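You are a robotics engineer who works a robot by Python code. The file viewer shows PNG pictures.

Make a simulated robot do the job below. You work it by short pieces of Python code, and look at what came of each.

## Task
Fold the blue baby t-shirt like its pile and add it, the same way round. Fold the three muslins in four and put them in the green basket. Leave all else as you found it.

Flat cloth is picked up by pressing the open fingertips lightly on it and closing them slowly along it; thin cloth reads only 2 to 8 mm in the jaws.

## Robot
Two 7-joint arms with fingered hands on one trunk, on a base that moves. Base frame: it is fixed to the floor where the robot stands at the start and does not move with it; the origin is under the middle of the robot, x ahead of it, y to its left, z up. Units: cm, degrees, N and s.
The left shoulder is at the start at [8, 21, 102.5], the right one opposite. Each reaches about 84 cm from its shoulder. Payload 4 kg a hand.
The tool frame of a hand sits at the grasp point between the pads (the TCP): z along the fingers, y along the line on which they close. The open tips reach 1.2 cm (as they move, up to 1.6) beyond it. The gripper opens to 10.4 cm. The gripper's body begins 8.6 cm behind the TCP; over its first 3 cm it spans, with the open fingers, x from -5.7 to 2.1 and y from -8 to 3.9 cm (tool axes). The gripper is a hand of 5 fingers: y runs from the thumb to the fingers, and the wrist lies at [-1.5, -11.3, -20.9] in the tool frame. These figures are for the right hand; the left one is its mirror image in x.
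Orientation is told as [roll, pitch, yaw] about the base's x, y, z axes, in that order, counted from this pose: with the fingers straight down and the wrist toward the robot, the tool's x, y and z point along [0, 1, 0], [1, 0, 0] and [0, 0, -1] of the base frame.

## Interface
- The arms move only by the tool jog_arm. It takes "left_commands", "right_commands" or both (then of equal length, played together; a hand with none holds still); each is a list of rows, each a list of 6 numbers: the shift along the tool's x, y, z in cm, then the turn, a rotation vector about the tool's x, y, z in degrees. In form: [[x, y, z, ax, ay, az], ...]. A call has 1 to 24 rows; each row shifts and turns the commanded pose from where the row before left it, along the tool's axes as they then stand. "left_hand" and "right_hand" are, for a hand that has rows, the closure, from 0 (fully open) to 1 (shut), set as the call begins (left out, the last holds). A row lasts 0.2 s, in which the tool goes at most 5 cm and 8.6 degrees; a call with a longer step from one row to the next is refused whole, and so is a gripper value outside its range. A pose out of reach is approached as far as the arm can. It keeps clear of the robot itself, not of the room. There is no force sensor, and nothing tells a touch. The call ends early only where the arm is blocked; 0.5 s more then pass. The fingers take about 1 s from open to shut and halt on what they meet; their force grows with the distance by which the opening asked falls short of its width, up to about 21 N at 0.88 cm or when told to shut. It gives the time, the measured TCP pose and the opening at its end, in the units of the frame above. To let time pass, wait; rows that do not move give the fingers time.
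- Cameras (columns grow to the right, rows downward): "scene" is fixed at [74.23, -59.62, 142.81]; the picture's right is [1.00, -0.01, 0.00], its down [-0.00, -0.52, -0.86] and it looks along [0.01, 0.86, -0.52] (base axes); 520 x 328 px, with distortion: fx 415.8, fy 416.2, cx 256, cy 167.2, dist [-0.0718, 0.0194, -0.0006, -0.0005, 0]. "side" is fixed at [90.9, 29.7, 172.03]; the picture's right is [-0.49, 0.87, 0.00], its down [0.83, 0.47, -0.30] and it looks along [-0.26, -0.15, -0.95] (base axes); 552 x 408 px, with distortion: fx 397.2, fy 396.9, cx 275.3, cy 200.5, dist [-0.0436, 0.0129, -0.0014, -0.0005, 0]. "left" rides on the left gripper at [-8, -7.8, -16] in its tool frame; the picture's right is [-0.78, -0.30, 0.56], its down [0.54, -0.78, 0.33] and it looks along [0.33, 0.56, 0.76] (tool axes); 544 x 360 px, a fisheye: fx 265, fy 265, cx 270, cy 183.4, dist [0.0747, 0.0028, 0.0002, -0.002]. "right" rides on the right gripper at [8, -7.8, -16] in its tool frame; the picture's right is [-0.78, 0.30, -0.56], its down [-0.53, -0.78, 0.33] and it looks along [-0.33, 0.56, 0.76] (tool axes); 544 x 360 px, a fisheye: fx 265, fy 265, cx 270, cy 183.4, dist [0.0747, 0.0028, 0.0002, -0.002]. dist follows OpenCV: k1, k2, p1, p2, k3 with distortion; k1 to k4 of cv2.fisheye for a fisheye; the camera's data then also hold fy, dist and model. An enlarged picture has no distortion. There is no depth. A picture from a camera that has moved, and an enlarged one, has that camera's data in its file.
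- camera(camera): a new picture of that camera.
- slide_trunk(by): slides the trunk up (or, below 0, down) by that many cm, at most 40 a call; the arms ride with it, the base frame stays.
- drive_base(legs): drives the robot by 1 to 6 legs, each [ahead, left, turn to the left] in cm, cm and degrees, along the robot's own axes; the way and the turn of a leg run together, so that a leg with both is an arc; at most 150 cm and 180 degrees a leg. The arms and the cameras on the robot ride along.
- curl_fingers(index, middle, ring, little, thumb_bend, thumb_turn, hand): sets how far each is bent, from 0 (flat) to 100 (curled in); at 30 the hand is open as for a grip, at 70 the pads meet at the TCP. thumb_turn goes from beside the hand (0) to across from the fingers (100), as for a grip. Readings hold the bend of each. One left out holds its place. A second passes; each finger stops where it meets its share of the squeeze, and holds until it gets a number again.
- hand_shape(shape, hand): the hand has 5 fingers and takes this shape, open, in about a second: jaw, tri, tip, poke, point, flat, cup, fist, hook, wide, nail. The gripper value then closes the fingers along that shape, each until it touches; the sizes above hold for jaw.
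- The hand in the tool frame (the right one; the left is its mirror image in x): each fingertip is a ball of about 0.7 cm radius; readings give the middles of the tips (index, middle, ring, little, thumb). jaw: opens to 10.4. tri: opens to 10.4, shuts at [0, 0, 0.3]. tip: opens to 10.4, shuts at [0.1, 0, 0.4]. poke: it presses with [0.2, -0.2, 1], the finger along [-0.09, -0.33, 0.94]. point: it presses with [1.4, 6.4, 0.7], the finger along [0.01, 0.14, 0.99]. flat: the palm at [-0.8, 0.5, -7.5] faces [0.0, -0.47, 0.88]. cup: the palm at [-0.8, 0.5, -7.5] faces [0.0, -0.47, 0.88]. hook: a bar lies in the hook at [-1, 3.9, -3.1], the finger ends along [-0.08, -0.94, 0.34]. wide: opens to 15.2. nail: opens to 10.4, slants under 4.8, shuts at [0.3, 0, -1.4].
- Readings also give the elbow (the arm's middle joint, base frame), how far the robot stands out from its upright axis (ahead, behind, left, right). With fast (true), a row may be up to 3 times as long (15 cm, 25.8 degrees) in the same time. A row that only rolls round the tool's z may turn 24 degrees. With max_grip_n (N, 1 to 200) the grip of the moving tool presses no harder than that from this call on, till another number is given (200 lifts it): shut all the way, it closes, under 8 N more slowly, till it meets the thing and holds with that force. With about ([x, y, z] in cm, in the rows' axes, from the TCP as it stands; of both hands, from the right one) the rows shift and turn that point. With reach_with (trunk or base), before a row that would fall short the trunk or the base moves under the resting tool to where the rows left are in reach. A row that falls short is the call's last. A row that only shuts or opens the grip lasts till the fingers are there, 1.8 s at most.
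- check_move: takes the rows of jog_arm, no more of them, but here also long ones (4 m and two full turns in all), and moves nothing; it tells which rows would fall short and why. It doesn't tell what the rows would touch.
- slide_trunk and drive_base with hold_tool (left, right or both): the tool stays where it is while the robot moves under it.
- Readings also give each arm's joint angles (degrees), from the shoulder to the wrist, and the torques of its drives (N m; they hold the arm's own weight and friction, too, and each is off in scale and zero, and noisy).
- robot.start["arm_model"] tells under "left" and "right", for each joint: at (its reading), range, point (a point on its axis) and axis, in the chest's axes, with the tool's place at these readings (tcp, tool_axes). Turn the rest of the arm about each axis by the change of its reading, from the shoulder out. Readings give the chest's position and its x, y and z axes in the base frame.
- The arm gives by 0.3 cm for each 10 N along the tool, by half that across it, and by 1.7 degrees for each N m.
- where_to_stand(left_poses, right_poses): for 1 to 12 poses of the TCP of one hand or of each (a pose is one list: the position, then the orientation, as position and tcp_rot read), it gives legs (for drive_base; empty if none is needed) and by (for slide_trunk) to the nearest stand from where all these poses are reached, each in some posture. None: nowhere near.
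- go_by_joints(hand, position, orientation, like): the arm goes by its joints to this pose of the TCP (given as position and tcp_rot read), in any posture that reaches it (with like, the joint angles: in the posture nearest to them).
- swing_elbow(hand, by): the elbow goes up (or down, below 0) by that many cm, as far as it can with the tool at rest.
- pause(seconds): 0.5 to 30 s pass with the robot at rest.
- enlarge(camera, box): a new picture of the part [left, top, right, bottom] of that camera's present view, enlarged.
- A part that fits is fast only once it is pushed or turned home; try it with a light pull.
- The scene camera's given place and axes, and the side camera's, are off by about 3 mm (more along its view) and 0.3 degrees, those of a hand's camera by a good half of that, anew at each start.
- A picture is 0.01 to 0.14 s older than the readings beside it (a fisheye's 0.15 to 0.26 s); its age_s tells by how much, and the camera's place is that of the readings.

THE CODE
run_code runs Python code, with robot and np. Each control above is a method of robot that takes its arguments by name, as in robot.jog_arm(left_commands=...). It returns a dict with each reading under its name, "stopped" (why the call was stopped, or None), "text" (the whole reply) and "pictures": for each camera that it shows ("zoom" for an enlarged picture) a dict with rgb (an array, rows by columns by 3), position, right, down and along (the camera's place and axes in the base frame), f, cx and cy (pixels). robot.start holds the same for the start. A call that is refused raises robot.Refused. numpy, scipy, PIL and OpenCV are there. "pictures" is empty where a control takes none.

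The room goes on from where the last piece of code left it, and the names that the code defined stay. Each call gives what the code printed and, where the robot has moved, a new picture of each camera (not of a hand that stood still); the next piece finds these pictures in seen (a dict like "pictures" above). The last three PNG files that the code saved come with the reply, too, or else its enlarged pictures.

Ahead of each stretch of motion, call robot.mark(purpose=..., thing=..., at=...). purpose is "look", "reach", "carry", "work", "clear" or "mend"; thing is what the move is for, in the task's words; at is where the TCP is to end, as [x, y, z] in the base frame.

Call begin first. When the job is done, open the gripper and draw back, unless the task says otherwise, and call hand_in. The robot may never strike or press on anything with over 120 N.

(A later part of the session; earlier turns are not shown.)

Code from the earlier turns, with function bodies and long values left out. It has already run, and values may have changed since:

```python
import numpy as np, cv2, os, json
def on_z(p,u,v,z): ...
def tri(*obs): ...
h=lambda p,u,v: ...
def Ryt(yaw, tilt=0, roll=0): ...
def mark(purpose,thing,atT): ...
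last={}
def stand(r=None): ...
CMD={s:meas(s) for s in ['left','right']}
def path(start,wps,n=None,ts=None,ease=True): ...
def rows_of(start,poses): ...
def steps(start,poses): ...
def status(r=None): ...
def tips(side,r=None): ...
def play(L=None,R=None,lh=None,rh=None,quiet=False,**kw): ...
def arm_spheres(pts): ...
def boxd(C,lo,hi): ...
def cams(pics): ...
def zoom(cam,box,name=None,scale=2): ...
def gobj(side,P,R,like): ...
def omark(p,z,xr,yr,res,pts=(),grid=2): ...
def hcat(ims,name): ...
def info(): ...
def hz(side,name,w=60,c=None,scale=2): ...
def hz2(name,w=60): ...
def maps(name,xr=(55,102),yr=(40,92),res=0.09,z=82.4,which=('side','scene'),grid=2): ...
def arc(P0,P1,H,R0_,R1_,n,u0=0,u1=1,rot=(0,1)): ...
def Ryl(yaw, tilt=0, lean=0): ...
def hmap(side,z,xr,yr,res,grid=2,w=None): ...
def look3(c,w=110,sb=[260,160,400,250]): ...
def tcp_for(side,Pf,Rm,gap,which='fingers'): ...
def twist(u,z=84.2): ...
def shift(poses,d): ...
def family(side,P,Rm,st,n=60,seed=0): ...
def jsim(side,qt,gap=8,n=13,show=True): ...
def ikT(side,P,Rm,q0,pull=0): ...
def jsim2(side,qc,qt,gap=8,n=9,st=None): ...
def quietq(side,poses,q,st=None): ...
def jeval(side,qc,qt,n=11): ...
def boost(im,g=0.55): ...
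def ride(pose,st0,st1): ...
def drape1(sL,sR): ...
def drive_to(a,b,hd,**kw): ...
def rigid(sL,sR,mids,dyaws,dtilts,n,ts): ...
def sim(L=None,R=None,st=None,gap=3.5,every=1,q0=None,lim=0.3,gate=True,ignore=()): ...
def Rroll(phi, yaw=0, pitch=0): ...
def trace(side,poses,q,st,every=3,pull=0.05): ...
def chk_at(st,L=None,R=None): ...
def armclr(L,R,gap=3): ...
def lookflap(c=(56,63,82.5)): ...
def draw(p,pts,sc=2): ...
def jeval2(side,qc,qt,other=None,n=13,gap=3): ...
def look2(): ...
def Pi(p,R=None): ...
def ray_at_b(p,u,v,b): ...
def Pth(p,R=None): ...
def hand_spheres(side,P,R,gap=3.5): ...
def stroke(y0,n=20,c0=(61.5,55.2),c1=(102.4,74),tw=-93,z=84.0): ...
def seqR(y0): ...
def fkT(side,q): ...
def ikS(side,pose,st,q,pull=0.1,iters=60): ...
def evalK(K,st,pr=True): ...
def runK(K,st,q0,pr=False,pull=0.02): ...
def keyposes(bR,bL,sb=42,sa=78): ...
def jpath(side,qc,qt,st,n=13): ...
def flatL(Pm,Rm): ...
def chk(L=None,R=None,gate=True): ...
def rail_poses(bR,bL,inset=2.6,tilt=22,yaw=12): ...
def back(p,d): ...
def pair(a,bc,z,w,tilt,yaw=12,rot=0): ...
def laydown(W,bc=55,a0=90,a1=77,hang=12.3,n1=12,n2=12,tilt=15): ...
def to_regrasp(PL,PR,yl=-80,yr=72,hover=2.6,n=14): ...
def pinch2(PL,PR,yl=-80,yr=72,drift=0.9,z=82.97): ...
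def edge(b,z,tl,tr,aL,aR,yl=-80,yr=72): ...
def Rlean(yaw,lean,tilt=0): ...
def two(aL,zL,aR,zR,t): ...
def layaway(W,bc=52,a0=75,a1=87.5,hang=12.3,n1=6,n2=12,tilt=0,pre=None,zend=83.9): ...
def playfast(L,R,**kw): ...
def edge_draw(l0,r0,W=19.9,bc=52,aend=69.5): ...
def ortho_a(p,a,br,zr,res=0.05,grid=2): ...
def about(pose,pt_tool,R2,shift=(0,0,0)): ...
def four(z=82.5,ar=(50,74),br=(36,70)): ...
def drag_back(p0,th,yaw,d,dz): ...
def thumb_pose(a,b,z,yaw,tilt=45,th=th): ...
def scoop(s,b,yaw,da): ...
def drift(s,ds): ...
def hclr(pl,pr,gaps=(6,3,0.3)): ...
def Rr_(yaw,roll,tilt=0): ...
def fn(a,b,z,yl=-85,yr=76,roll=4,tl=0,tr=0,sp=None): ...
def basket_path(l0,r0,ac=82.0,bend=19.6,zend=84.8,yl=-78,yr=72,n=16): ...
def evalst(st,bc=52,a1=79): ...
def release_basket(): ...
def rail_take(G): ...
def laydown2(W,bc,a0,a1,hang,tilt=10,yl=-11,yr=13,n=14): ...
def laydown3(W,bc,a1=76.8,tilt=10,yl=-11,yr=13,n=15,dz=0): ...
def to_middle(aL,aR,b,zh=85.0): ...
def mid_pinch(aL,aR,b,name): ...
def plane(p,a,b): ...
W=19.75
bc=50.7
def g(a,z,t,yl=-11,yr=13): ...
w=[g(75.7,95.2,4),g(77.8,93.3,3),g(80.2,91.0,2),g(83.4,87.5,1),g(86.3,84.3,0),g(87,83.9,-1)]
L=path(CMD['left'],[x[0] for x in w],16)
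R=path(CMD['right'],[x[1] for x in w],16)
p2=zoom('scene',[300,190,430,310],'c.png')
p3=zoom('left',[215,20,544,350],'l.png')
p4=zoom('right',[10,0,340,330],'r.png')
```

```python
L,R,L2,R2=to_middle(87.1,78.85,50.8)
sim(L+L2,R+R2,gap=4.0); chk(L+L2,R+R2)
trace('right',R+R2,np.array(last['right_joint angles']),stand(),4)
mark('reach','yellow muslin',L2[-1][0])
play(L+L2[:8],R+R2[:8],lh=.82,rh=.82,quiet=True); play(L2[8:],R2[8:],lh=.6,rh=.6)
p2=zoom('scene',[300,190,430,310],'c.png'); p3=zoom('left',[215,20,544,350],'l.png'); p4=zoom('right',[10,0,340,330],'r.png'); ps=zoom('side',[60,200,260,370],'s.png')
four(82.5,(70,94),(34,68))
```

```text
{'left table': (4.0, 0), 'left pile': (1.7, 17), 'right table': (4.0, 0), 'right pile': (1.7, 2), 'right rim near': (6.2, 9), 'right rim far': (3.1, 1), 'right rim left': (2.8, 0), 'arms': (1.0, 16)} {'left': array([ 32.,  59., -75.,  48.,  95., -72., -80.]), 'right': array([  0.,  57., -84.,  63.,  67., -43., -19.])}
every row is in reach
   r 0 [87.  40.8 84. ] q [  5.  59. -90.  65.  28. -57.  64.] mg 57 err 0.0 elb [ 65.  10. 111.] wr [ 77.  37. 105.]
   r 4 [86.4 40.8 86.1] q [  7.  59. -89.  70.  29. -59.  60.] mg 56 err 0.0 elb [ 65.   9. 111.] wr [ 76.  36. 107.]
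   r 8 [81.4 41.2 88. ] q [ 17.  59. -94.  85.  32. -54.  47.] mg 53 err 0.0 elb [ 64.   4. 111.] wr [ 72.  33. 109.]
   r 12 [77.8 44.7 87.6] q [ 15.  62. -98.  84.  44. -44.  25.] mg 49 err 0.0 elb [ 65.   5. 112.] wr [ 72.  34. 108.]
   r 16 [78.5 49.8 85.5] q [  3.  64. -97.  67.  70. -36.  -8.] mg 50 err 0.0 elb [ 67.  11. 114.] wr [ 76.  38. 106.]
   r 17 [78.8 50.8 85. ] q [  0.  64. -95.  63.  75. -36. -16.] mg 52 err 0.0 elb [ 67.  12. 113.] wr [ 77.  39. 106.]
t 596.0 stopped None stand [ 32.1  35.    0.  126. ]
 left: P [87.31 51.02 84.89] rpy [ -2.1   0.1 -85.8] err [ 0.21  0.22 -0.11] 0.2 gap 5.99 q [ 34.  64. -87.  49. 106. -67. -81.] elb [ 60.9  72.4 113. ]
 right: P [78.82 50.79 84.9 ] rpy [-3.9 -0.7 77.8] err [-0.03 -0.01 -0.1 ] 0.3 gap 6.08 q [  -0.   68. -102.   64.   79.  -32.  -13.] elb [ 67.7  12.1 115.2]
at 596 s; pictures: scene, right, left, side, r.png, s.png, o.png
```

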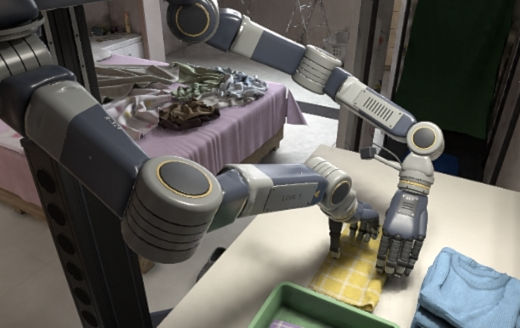

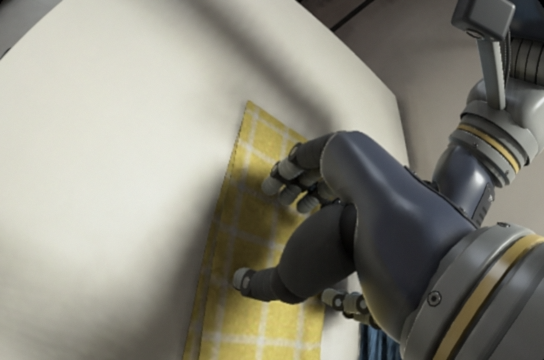

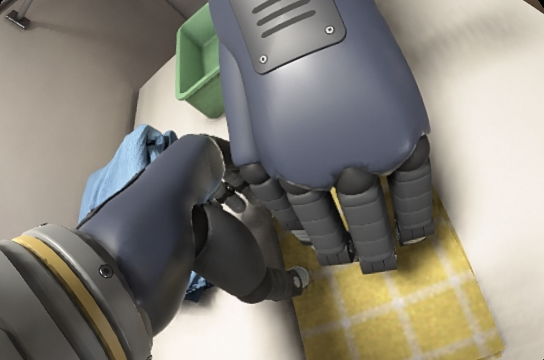

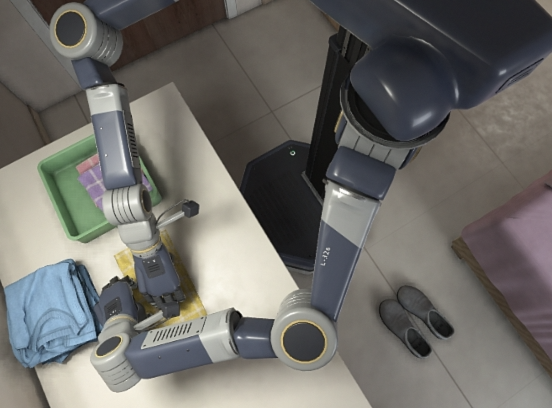

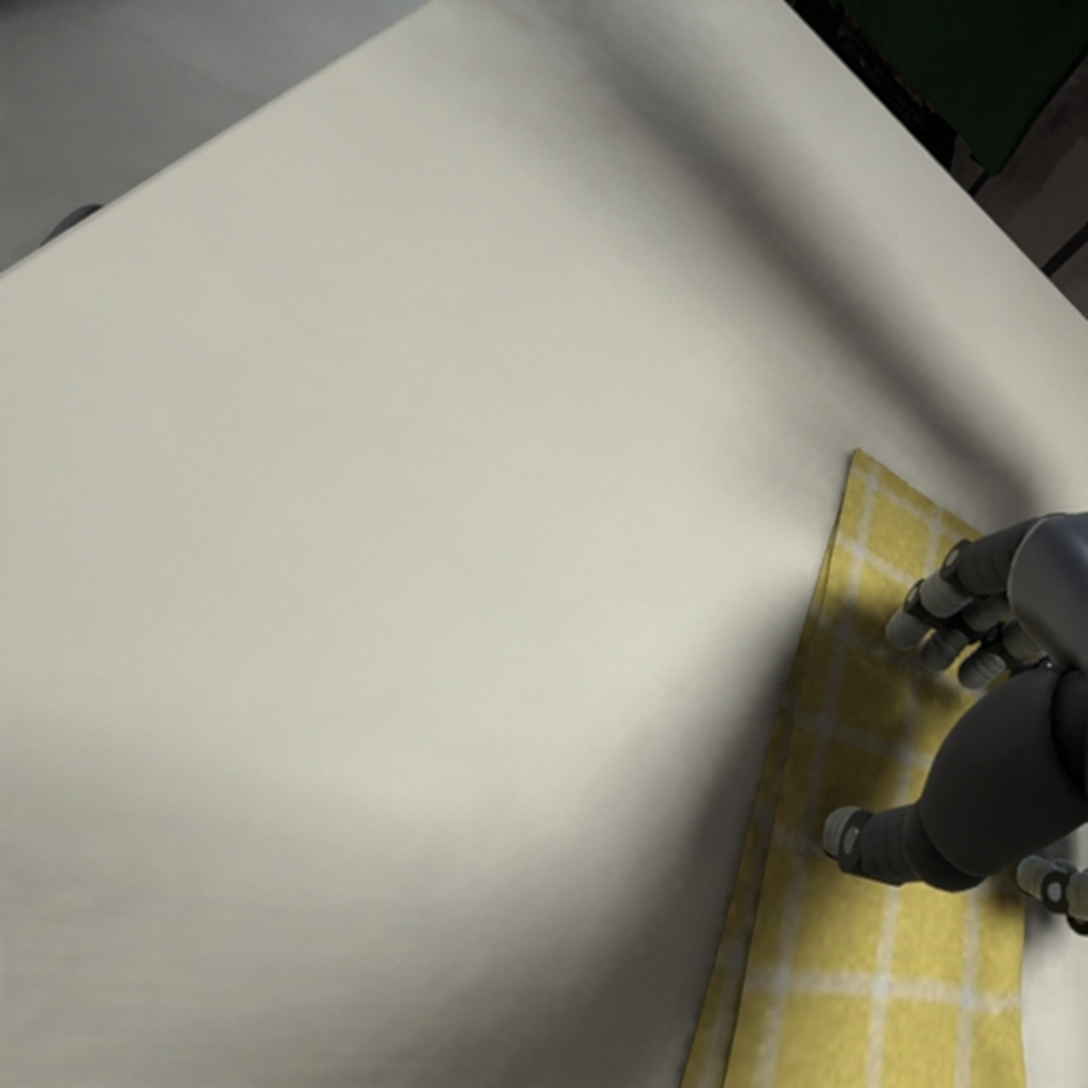

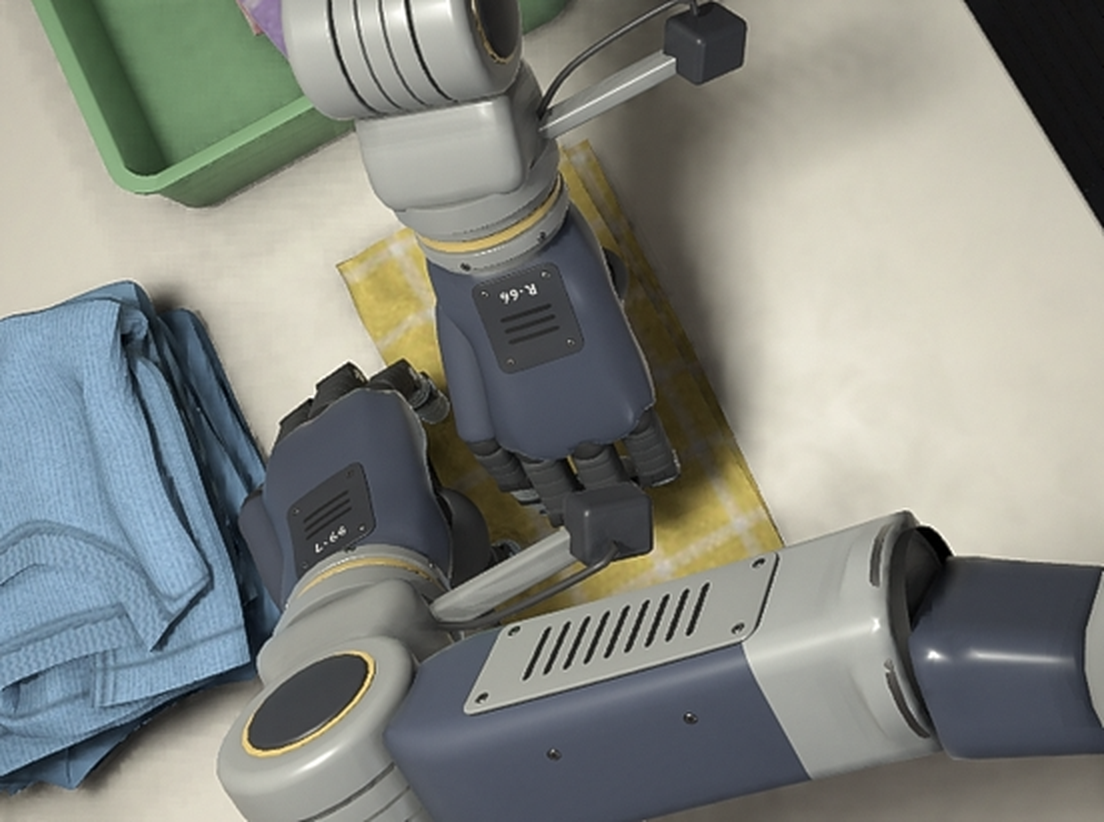

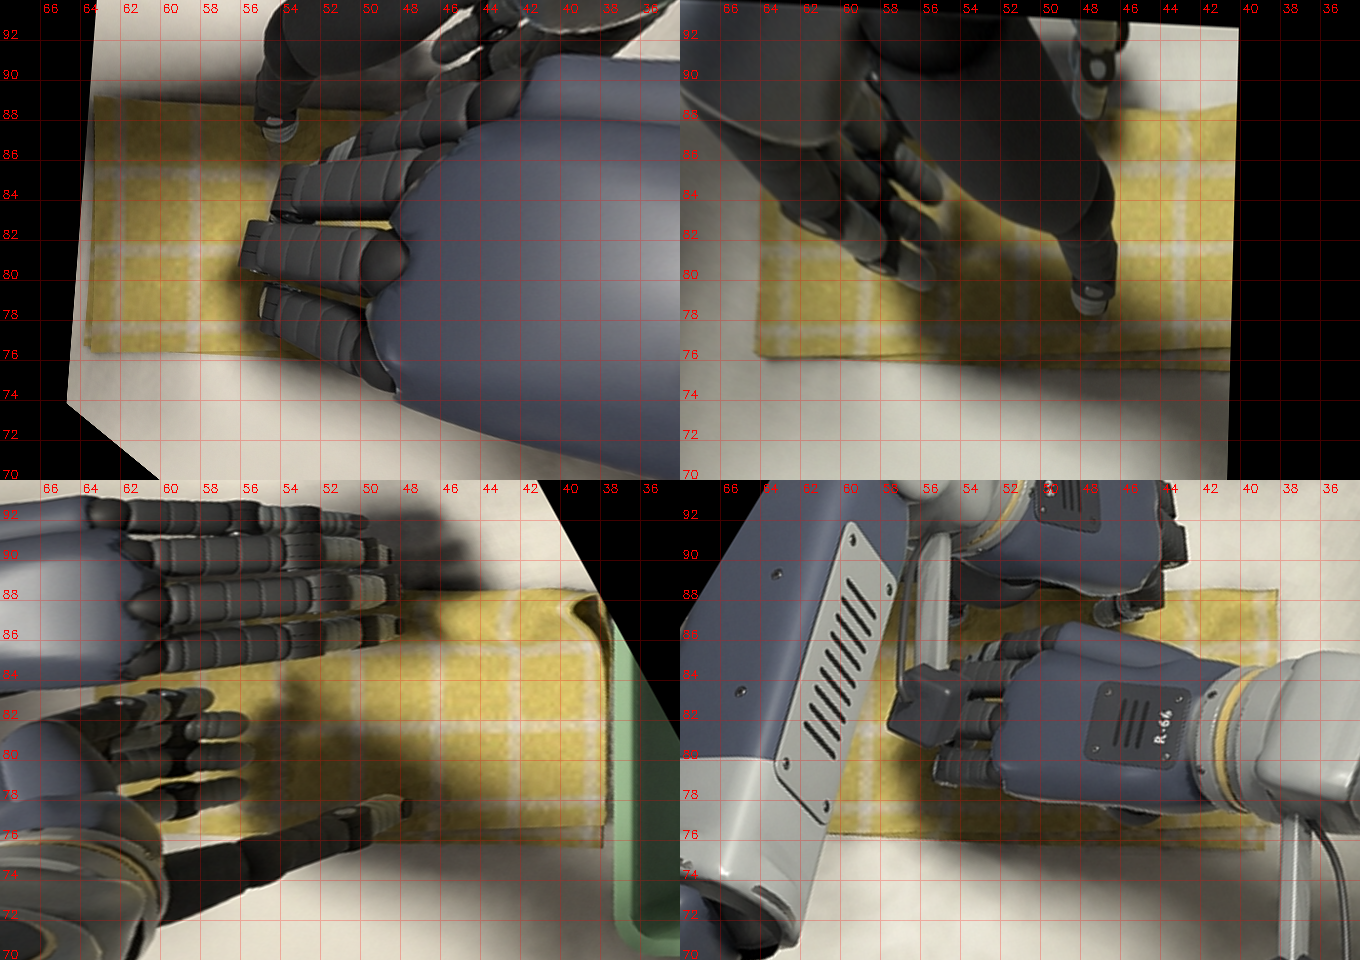

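```python
mid_pinch(86.8,78.55,50.8,'yellow muslin')
p2=zoom('scene',[300,190,430,310],'c.png'); p3=zoom('left',[215,20,544,350],'l.png'); p4=zoom('right',[100,80,340,330],'r.png')
```

```text
{'left table': (3.0, 3), 'left pile': (1.7, 0), 'right table': (3.0, 3), 'arms': (1.1, 3)} {'left': array([ 33.,  59., -80.,  46.,  99., -69., -83.]), 'right': array([ -0.,  61., -94.,  61.,  72., -36., -18.])}
every row is in reach
[[86.5 47.  82.9]
 [88.3 47.2 83. ]
 [86.6 54.6 83. ]] [[78.9 54.5 82.9]
 [80.6 54.2 83.1]
 [78.  46.9 83. ]]
t 600.9 stopped None stand [ 32.   35.1   0.  126. ]
 left: P [86.13 50.8  87.41] rpy [ -2.1   0.2 -86.1] err [ 0.01 -0.   -0.04] 0.2 gap 0.01 q [ 37.  66. -88.  56. 106. -68. -76.] elb [ 60.1  74.  113.7]
 right: P [77.75 50.63 87.41] rpy [-3.8 -0.7 77.8] err [-0.12 -0.12 -0.09] 0.3 gap 0.11 q [   2.   71. -102.   70.   77.  -35.   -7.] elb [ 68.1  10.7 116.5]
at 602 s; pictures: scene, right, left, side, c.png, l.png, r.png
```

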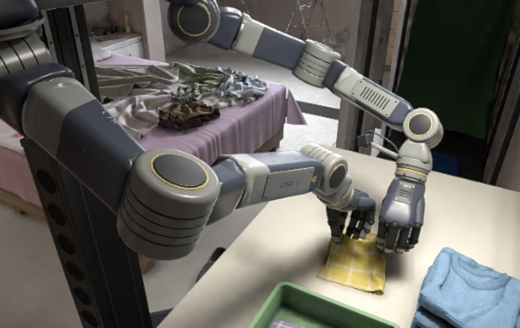

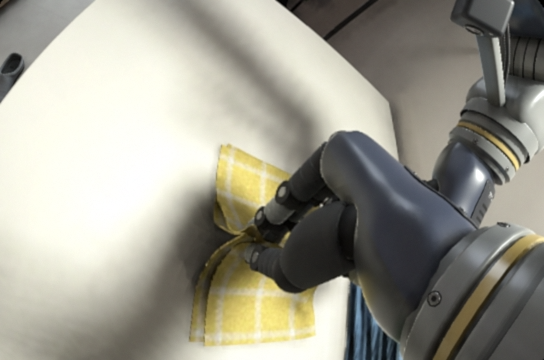

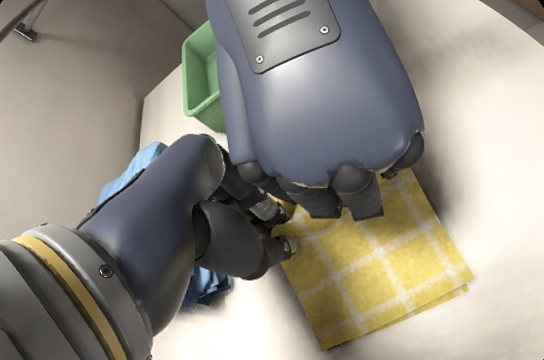

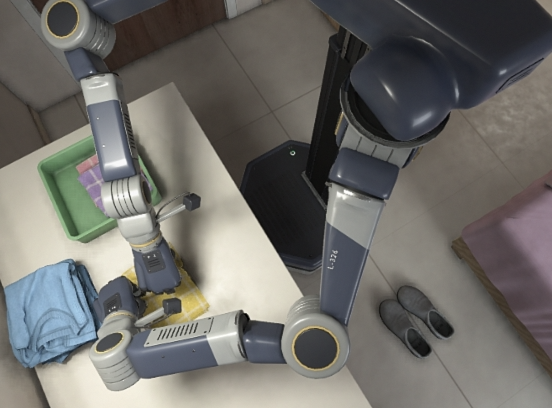

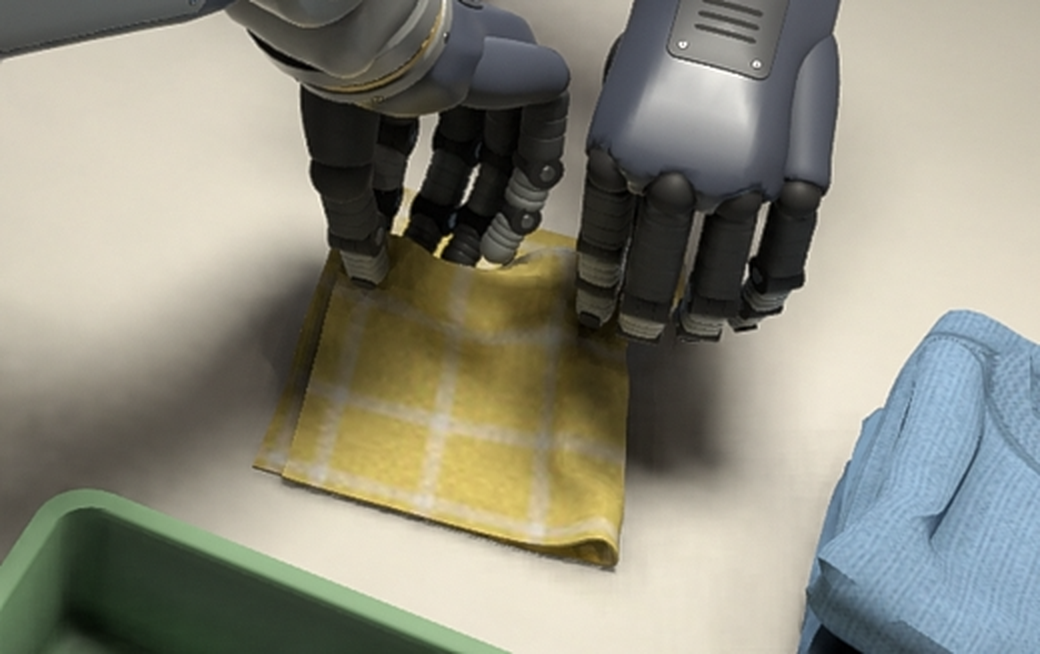

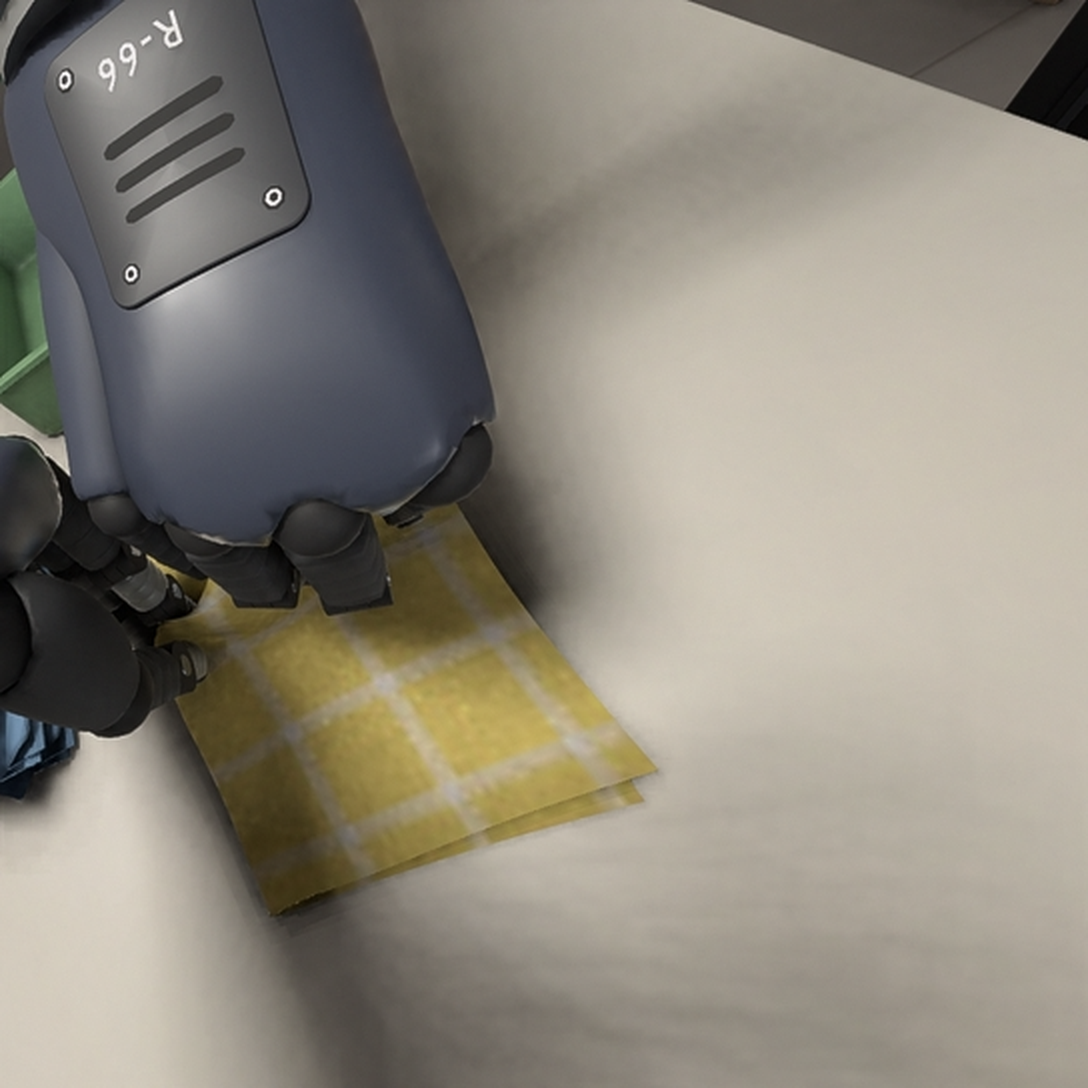

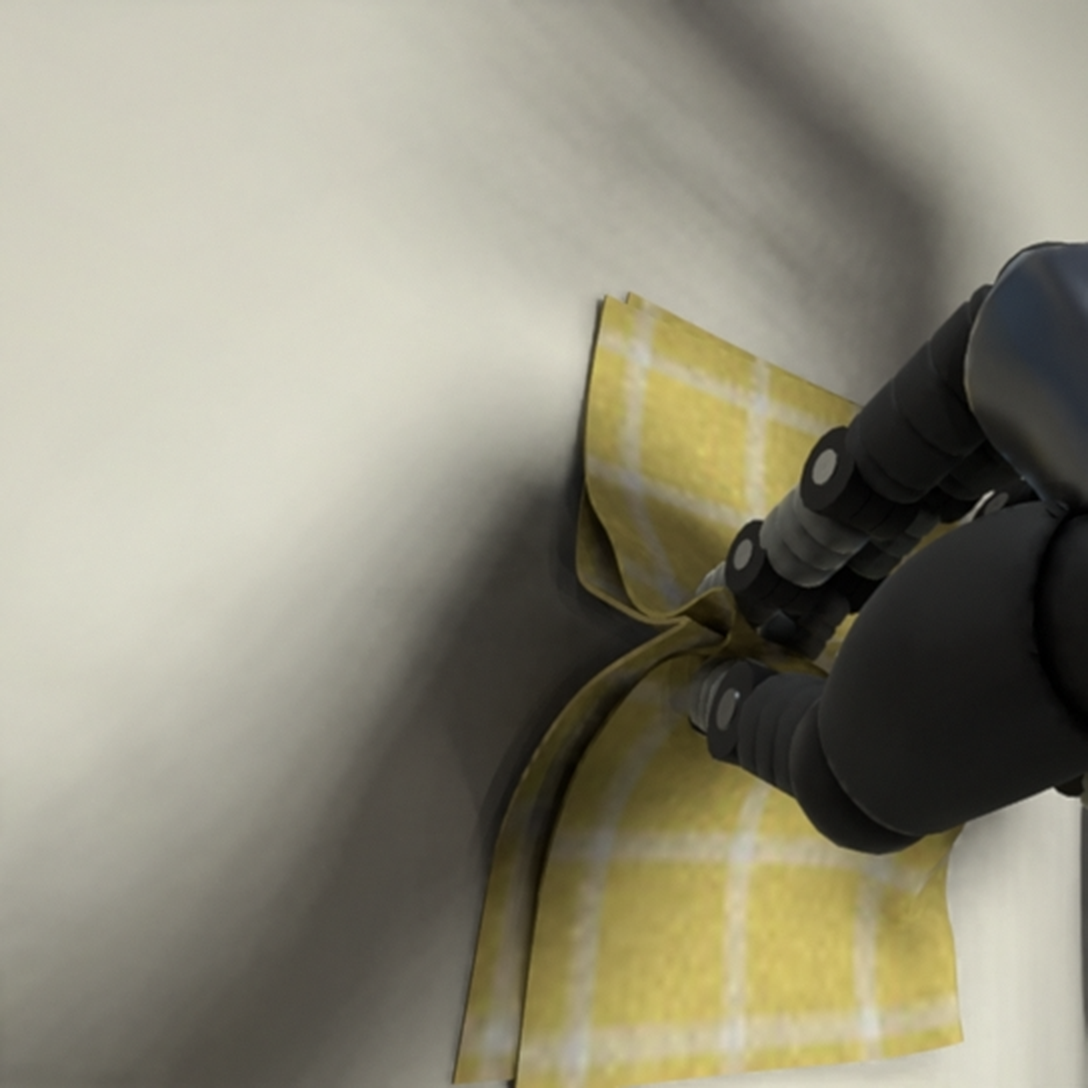

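```python
w=[fn(81.6,50.5,92),fn(81.5,46,96,-79,72)]
L=path(CMD['left'],[g[0] for g in w],9); R=path(CMD['right'],[g[1] for g in w],9)
sim(L,R,gap=0.3); chk(L,R)
mark('carry','yellow muslin',L[-1][0]); play(L,R)
p2=zoom('scene',[300,190,430,310],'c.png'); p3=zoom('left',[215,100,480,350],'l.png'); p4=zoom('right',[120,140,320,330],'r.png')
```

```text
{'left pile': (3.0, 0), 'arms': (1.3, 0)} {'left': array([ 36.,  68., -78.,  68.,  96., -72., -53.]), 'right': array([ 13.,  69., -87.,  86.,  65., -53.,   0.])}
every row is in reach
t 606.5 stopped None stand [ 32.2  35.    0.  126. ]
 left: P [85.71 45.91 95.91] rpy [ -4.    0.7 -79.2] err [ 0.08 -0.09 -0.09] 0.2 gap 0.01 q [ 36.  74. -86.  68. 104. -67. -53.] elb [ 61.6  74.6 117.9]
 right: P [77.46 45.86 95.98] rpy [-3.7 -0.8 72.1] err [ 0.09 -0.14 -0.02] 0.5 gap 0.08 q [  13.   82. -100.   87.   74.  -42.    7.] elb [ 68.4   5.5 121.8]
at 607 s; pictures: scene, right, left, side, c.png, l.png, r.png
```

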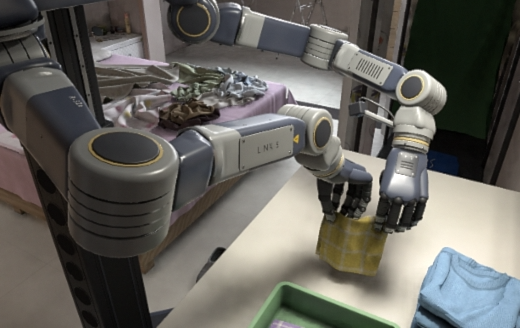

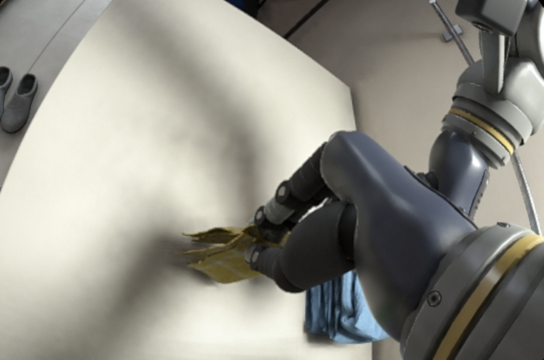

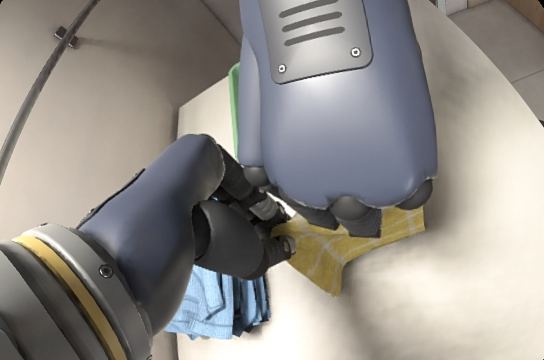

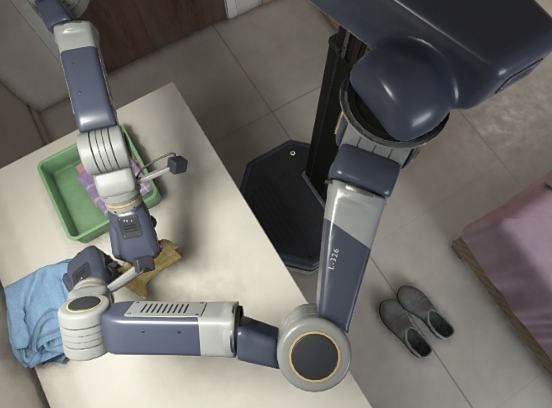

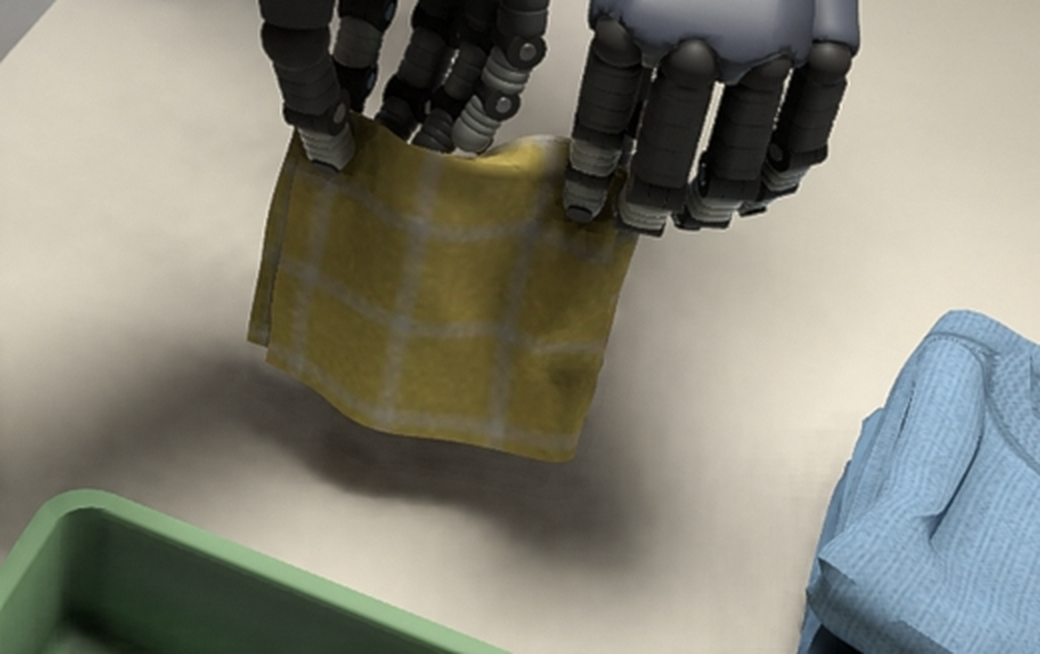

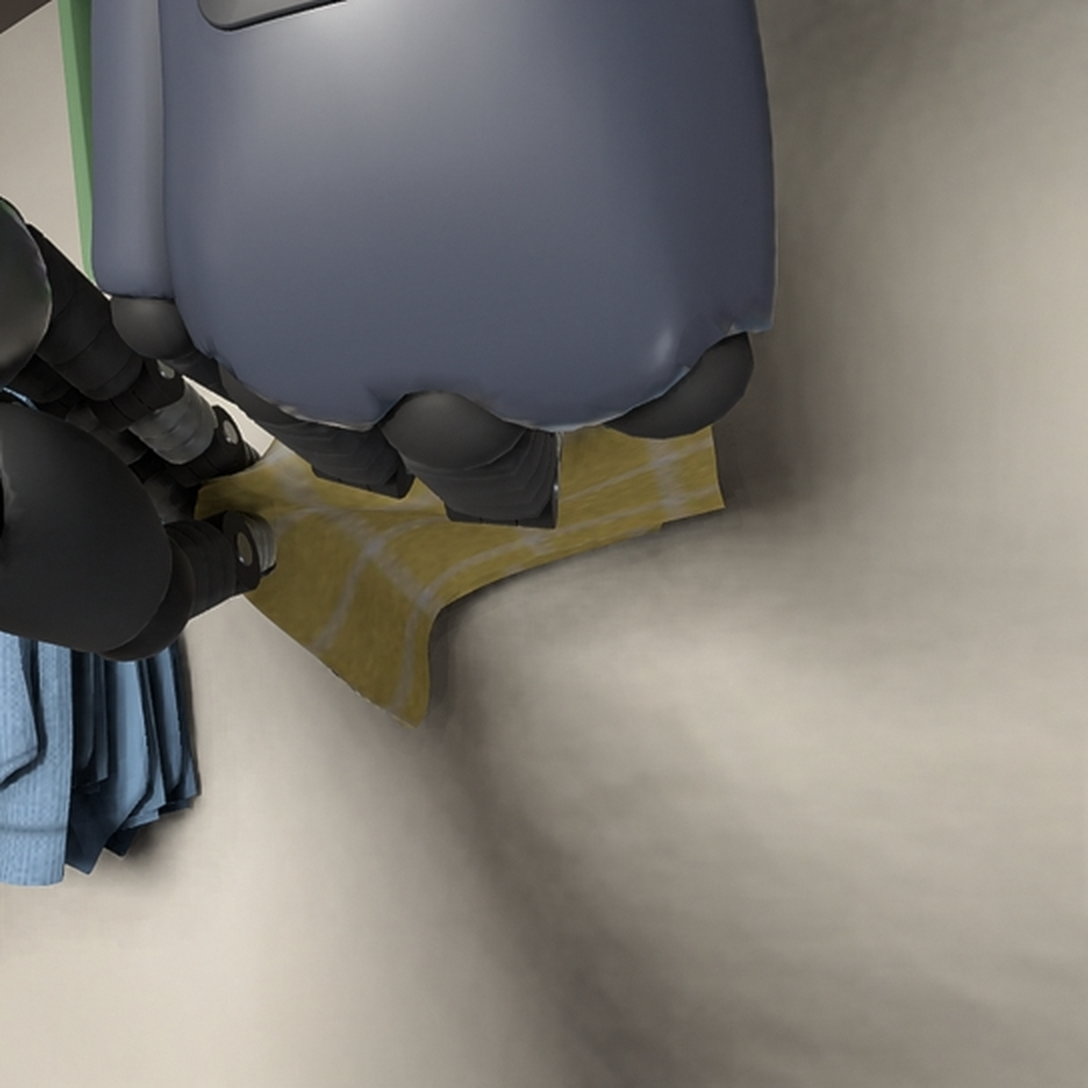

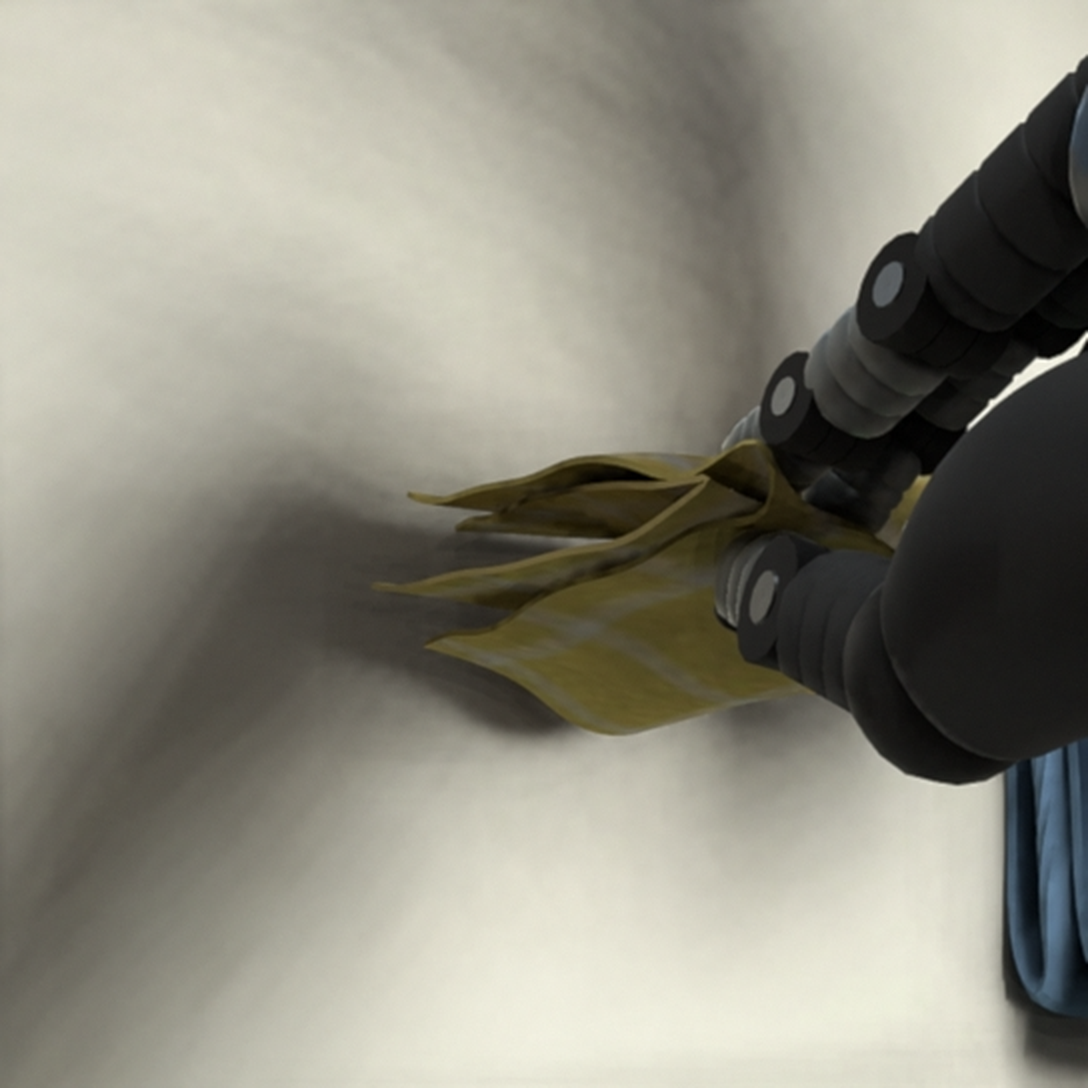

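```python
Lb,Rb=basket_path(CMD['left'],CMD['right'],ac=81.6,n=18,zend=86.6,bend=19.4)
sim(Lb,Rb,gap=0.3); chk(Lb,Rb)
mark('carry','yellow muslin',Lb[-1][0]); play(Lb,Rb)
p1=zoom('side',[30,115,170,250],'s.png'); p3=zoom('left',[215,100,544,360],'l.png'); p4=zoom('right',[120,40,400,360],'r.png')
```

```text
{'left table': (6.5, 17), 'left pile': (5.4, 7), 'left rim far': (2.0, 14), 'left rim right': (3.1, 17), 'left rim left': (1.8, 9), 'right table': (6.6, 17), 'right rim near': (2.2, 17), 'right rim right': (3.4, 17), 'right rim left': (1.8, 9), 'arms': (1.3, 0)} {'left': array([-11.,  63., -69.,  36.,  86., -53., -44.]), 'right': array([ 64.,  51., -94.,  91.,  77., -59., -52.])}
every row is in reach
t 613.4 stopped None stand [ 32.1  34.7   0.  126. ]
 left: P [85.69 19.21 86.46] rpy [ -4.    0.7 -78.1] err [-0.04 -0.19 -0.14] 0.2 gap 0.01 q [-10.  68. -85.  36. 101. -48. -45.] elb [ 67.5  53.2 114.8]
 right: P [77.57 19.27 86.63] rpy [-3.6 -0.9 72.1] err [ 0.09 -0.13  0.03] 0.4 gap 0.07 q [  59.   71. -111.   91.   96.  -38.  -50.] elb [ 53.  -11.4 117.2]
at 613 s; pictures: scene, right, left, side, s.png, l.png, r.png
```

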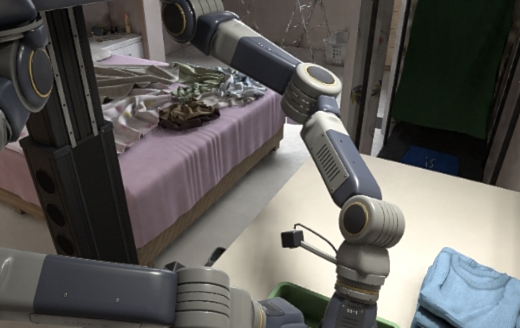

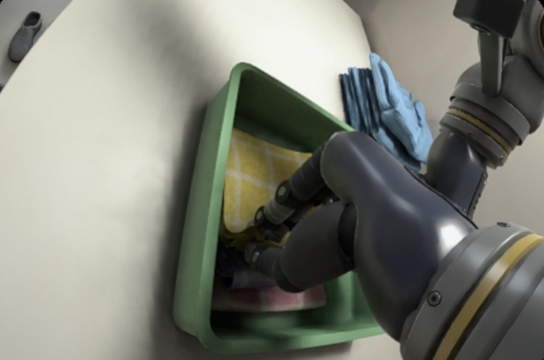

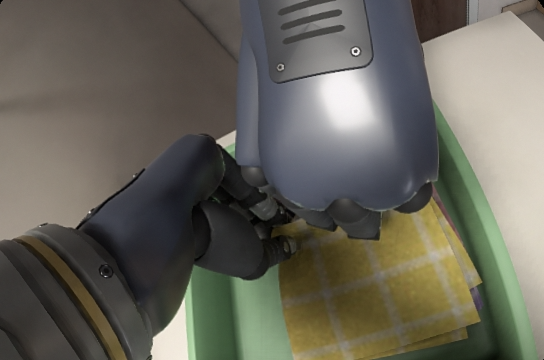

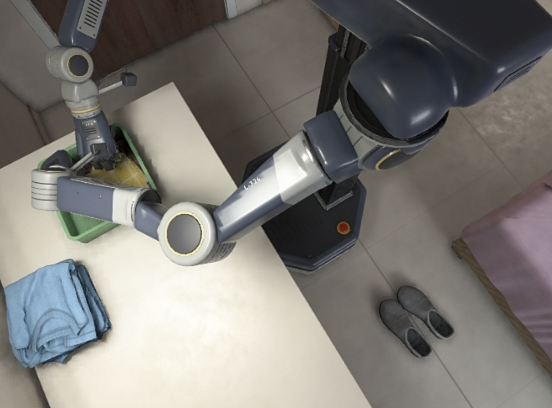

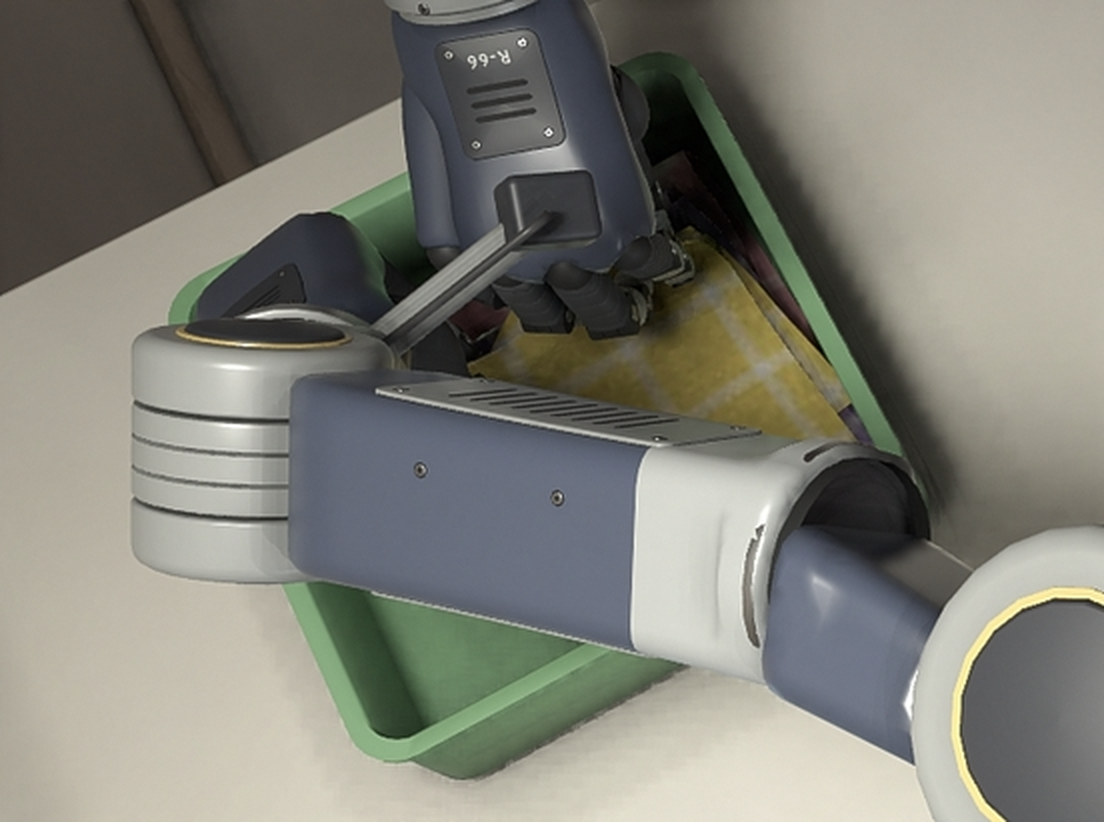

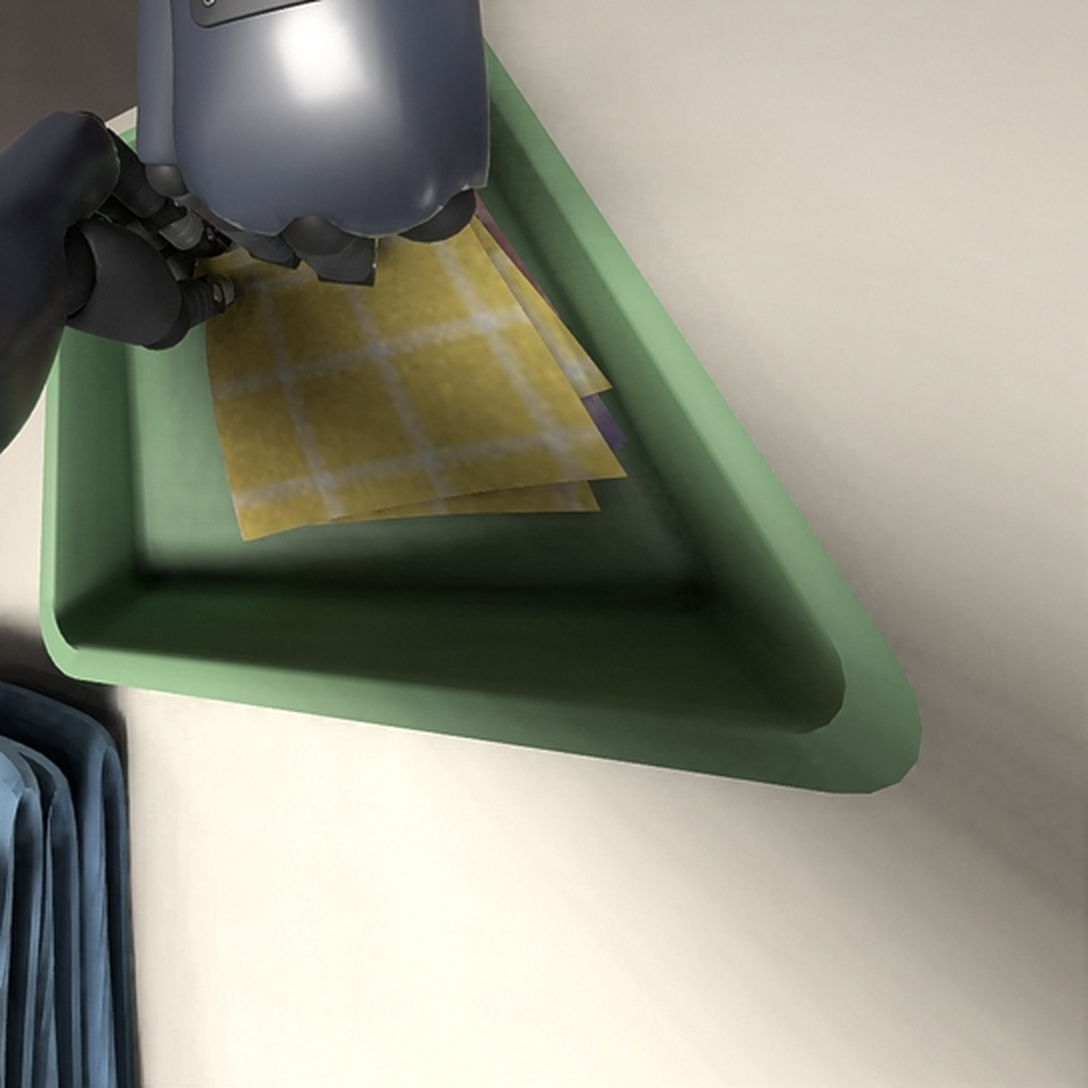

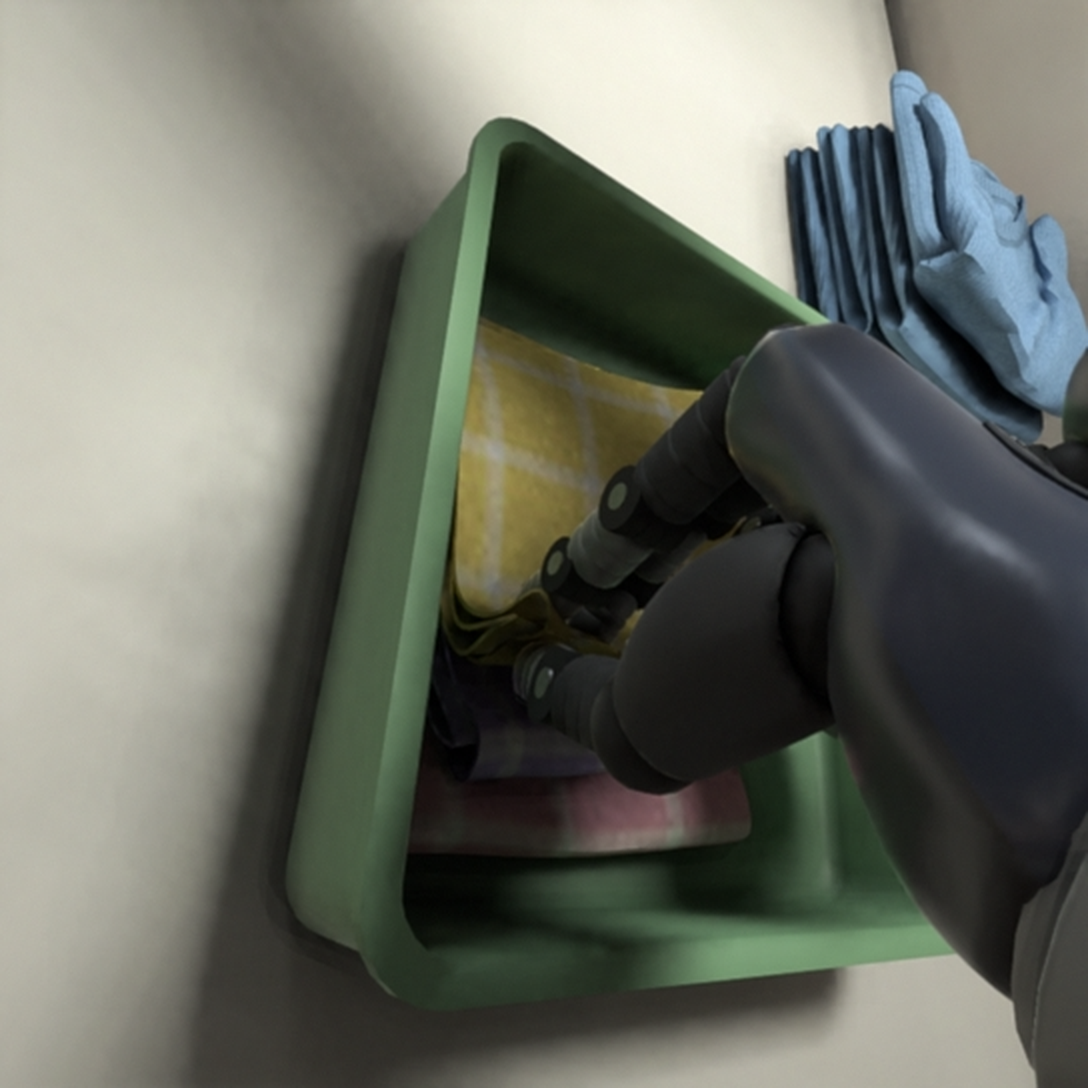

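```python
for z in (84.3,85):
    print(z,[on_z(*h(p3,u,v),z).round(1)[:2] for u,v in ((626,476),(599,511),(612,388),(245,540),(625,445))])
print(tri(h(p3,612,388),h(p1,851,405)))
print(tri(h(p3,626,476),h(p4,483,320)))
```

```text
84.3 [array([74.3, 28.3]), array([75.3, 29.1]), array([73.6, 26.1]), array([86.8, 29.6]), array([74. , 27.5])]
85 [array([74.5, 28.2]), array([75.4, 28.9]), array([73.7, 26. ]), array([86.5, 29.4]), array([74.1, 27.5])]
(array([73.5, 26.2, 83.1]), [0.24, 0.24])
(array([74.6, 28.1, 85.1]), [0.13, 0.13])
at 613 s; pictures: none, as the robot has not moved
```

```python
Lr,Rr1=release_basket()
L2=path(Lr[-1],[((86,25,98),Ryt(-62,5)),((85,38,104),Ryt(-38,12))],10)
R2=path(Rr1[-1],[((77.5,16,98),Ryt(58,5)),((78,14,103),Ryt(36,12))],10)
sim(Lr+L2,Rr1+R2,gap=3.0); chk(Lr+L2,Rr1+R2)
mark('clear','yellow muslin',L2[-1][0]); play(Lr+L2,Rr1+R2,lh=0.83,rh=0.83)
p1=zoom('side',[30,115,170,250],'s.png'); p3=zoom('left',[370,110,544,290],'l.png'); p4=zoom('right',[60,130,280,360],'r.png')
```

```text
{'left table': (6.6, 0), 'left rim far': (1.7, 0), 'left rim right': (2.3, 1), 'left rim left': (7.9, 0), 'right table': (6.7, 0), 'right rim near': (2.0, 0), 'right rim right': (2.5, 1), 'right rim left': (7.8, 0), 'arms': (1.1, 6)} {'left': array([ 38.,  66., -78., 102.,  51., -59.,  23.]), 'right': array([ 79.,  60., -82., 115.,  70., -60.,  -6.])}
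every row is in reach
t 617.8 stopped None stand [ 31.9  34.9   0.  126. ]
 left: P [ 85.12  37.97 103.85] rpy [ -0.1 -11.9 -38.1] err [ 0.12 -0.03 -0.15] 0.2 gap 2.53 q [ 39.  86. -95. 101.  58. -43.  38.] elb [ 61.6  76.2 124.3]
 right: P [ 78.15  13.9  103.02] rpy [ -0.1 -12.   36. ] err [ 0.15 -0.1   0.02] 0.1 gap 2.46 q [  78.   93. -104.  116.   83.  -28.    4.] elb [ 44.2 -15.8 127.9]
at 618 s; pictures: scene, right, left, side, s.png, l.png, r.png
```

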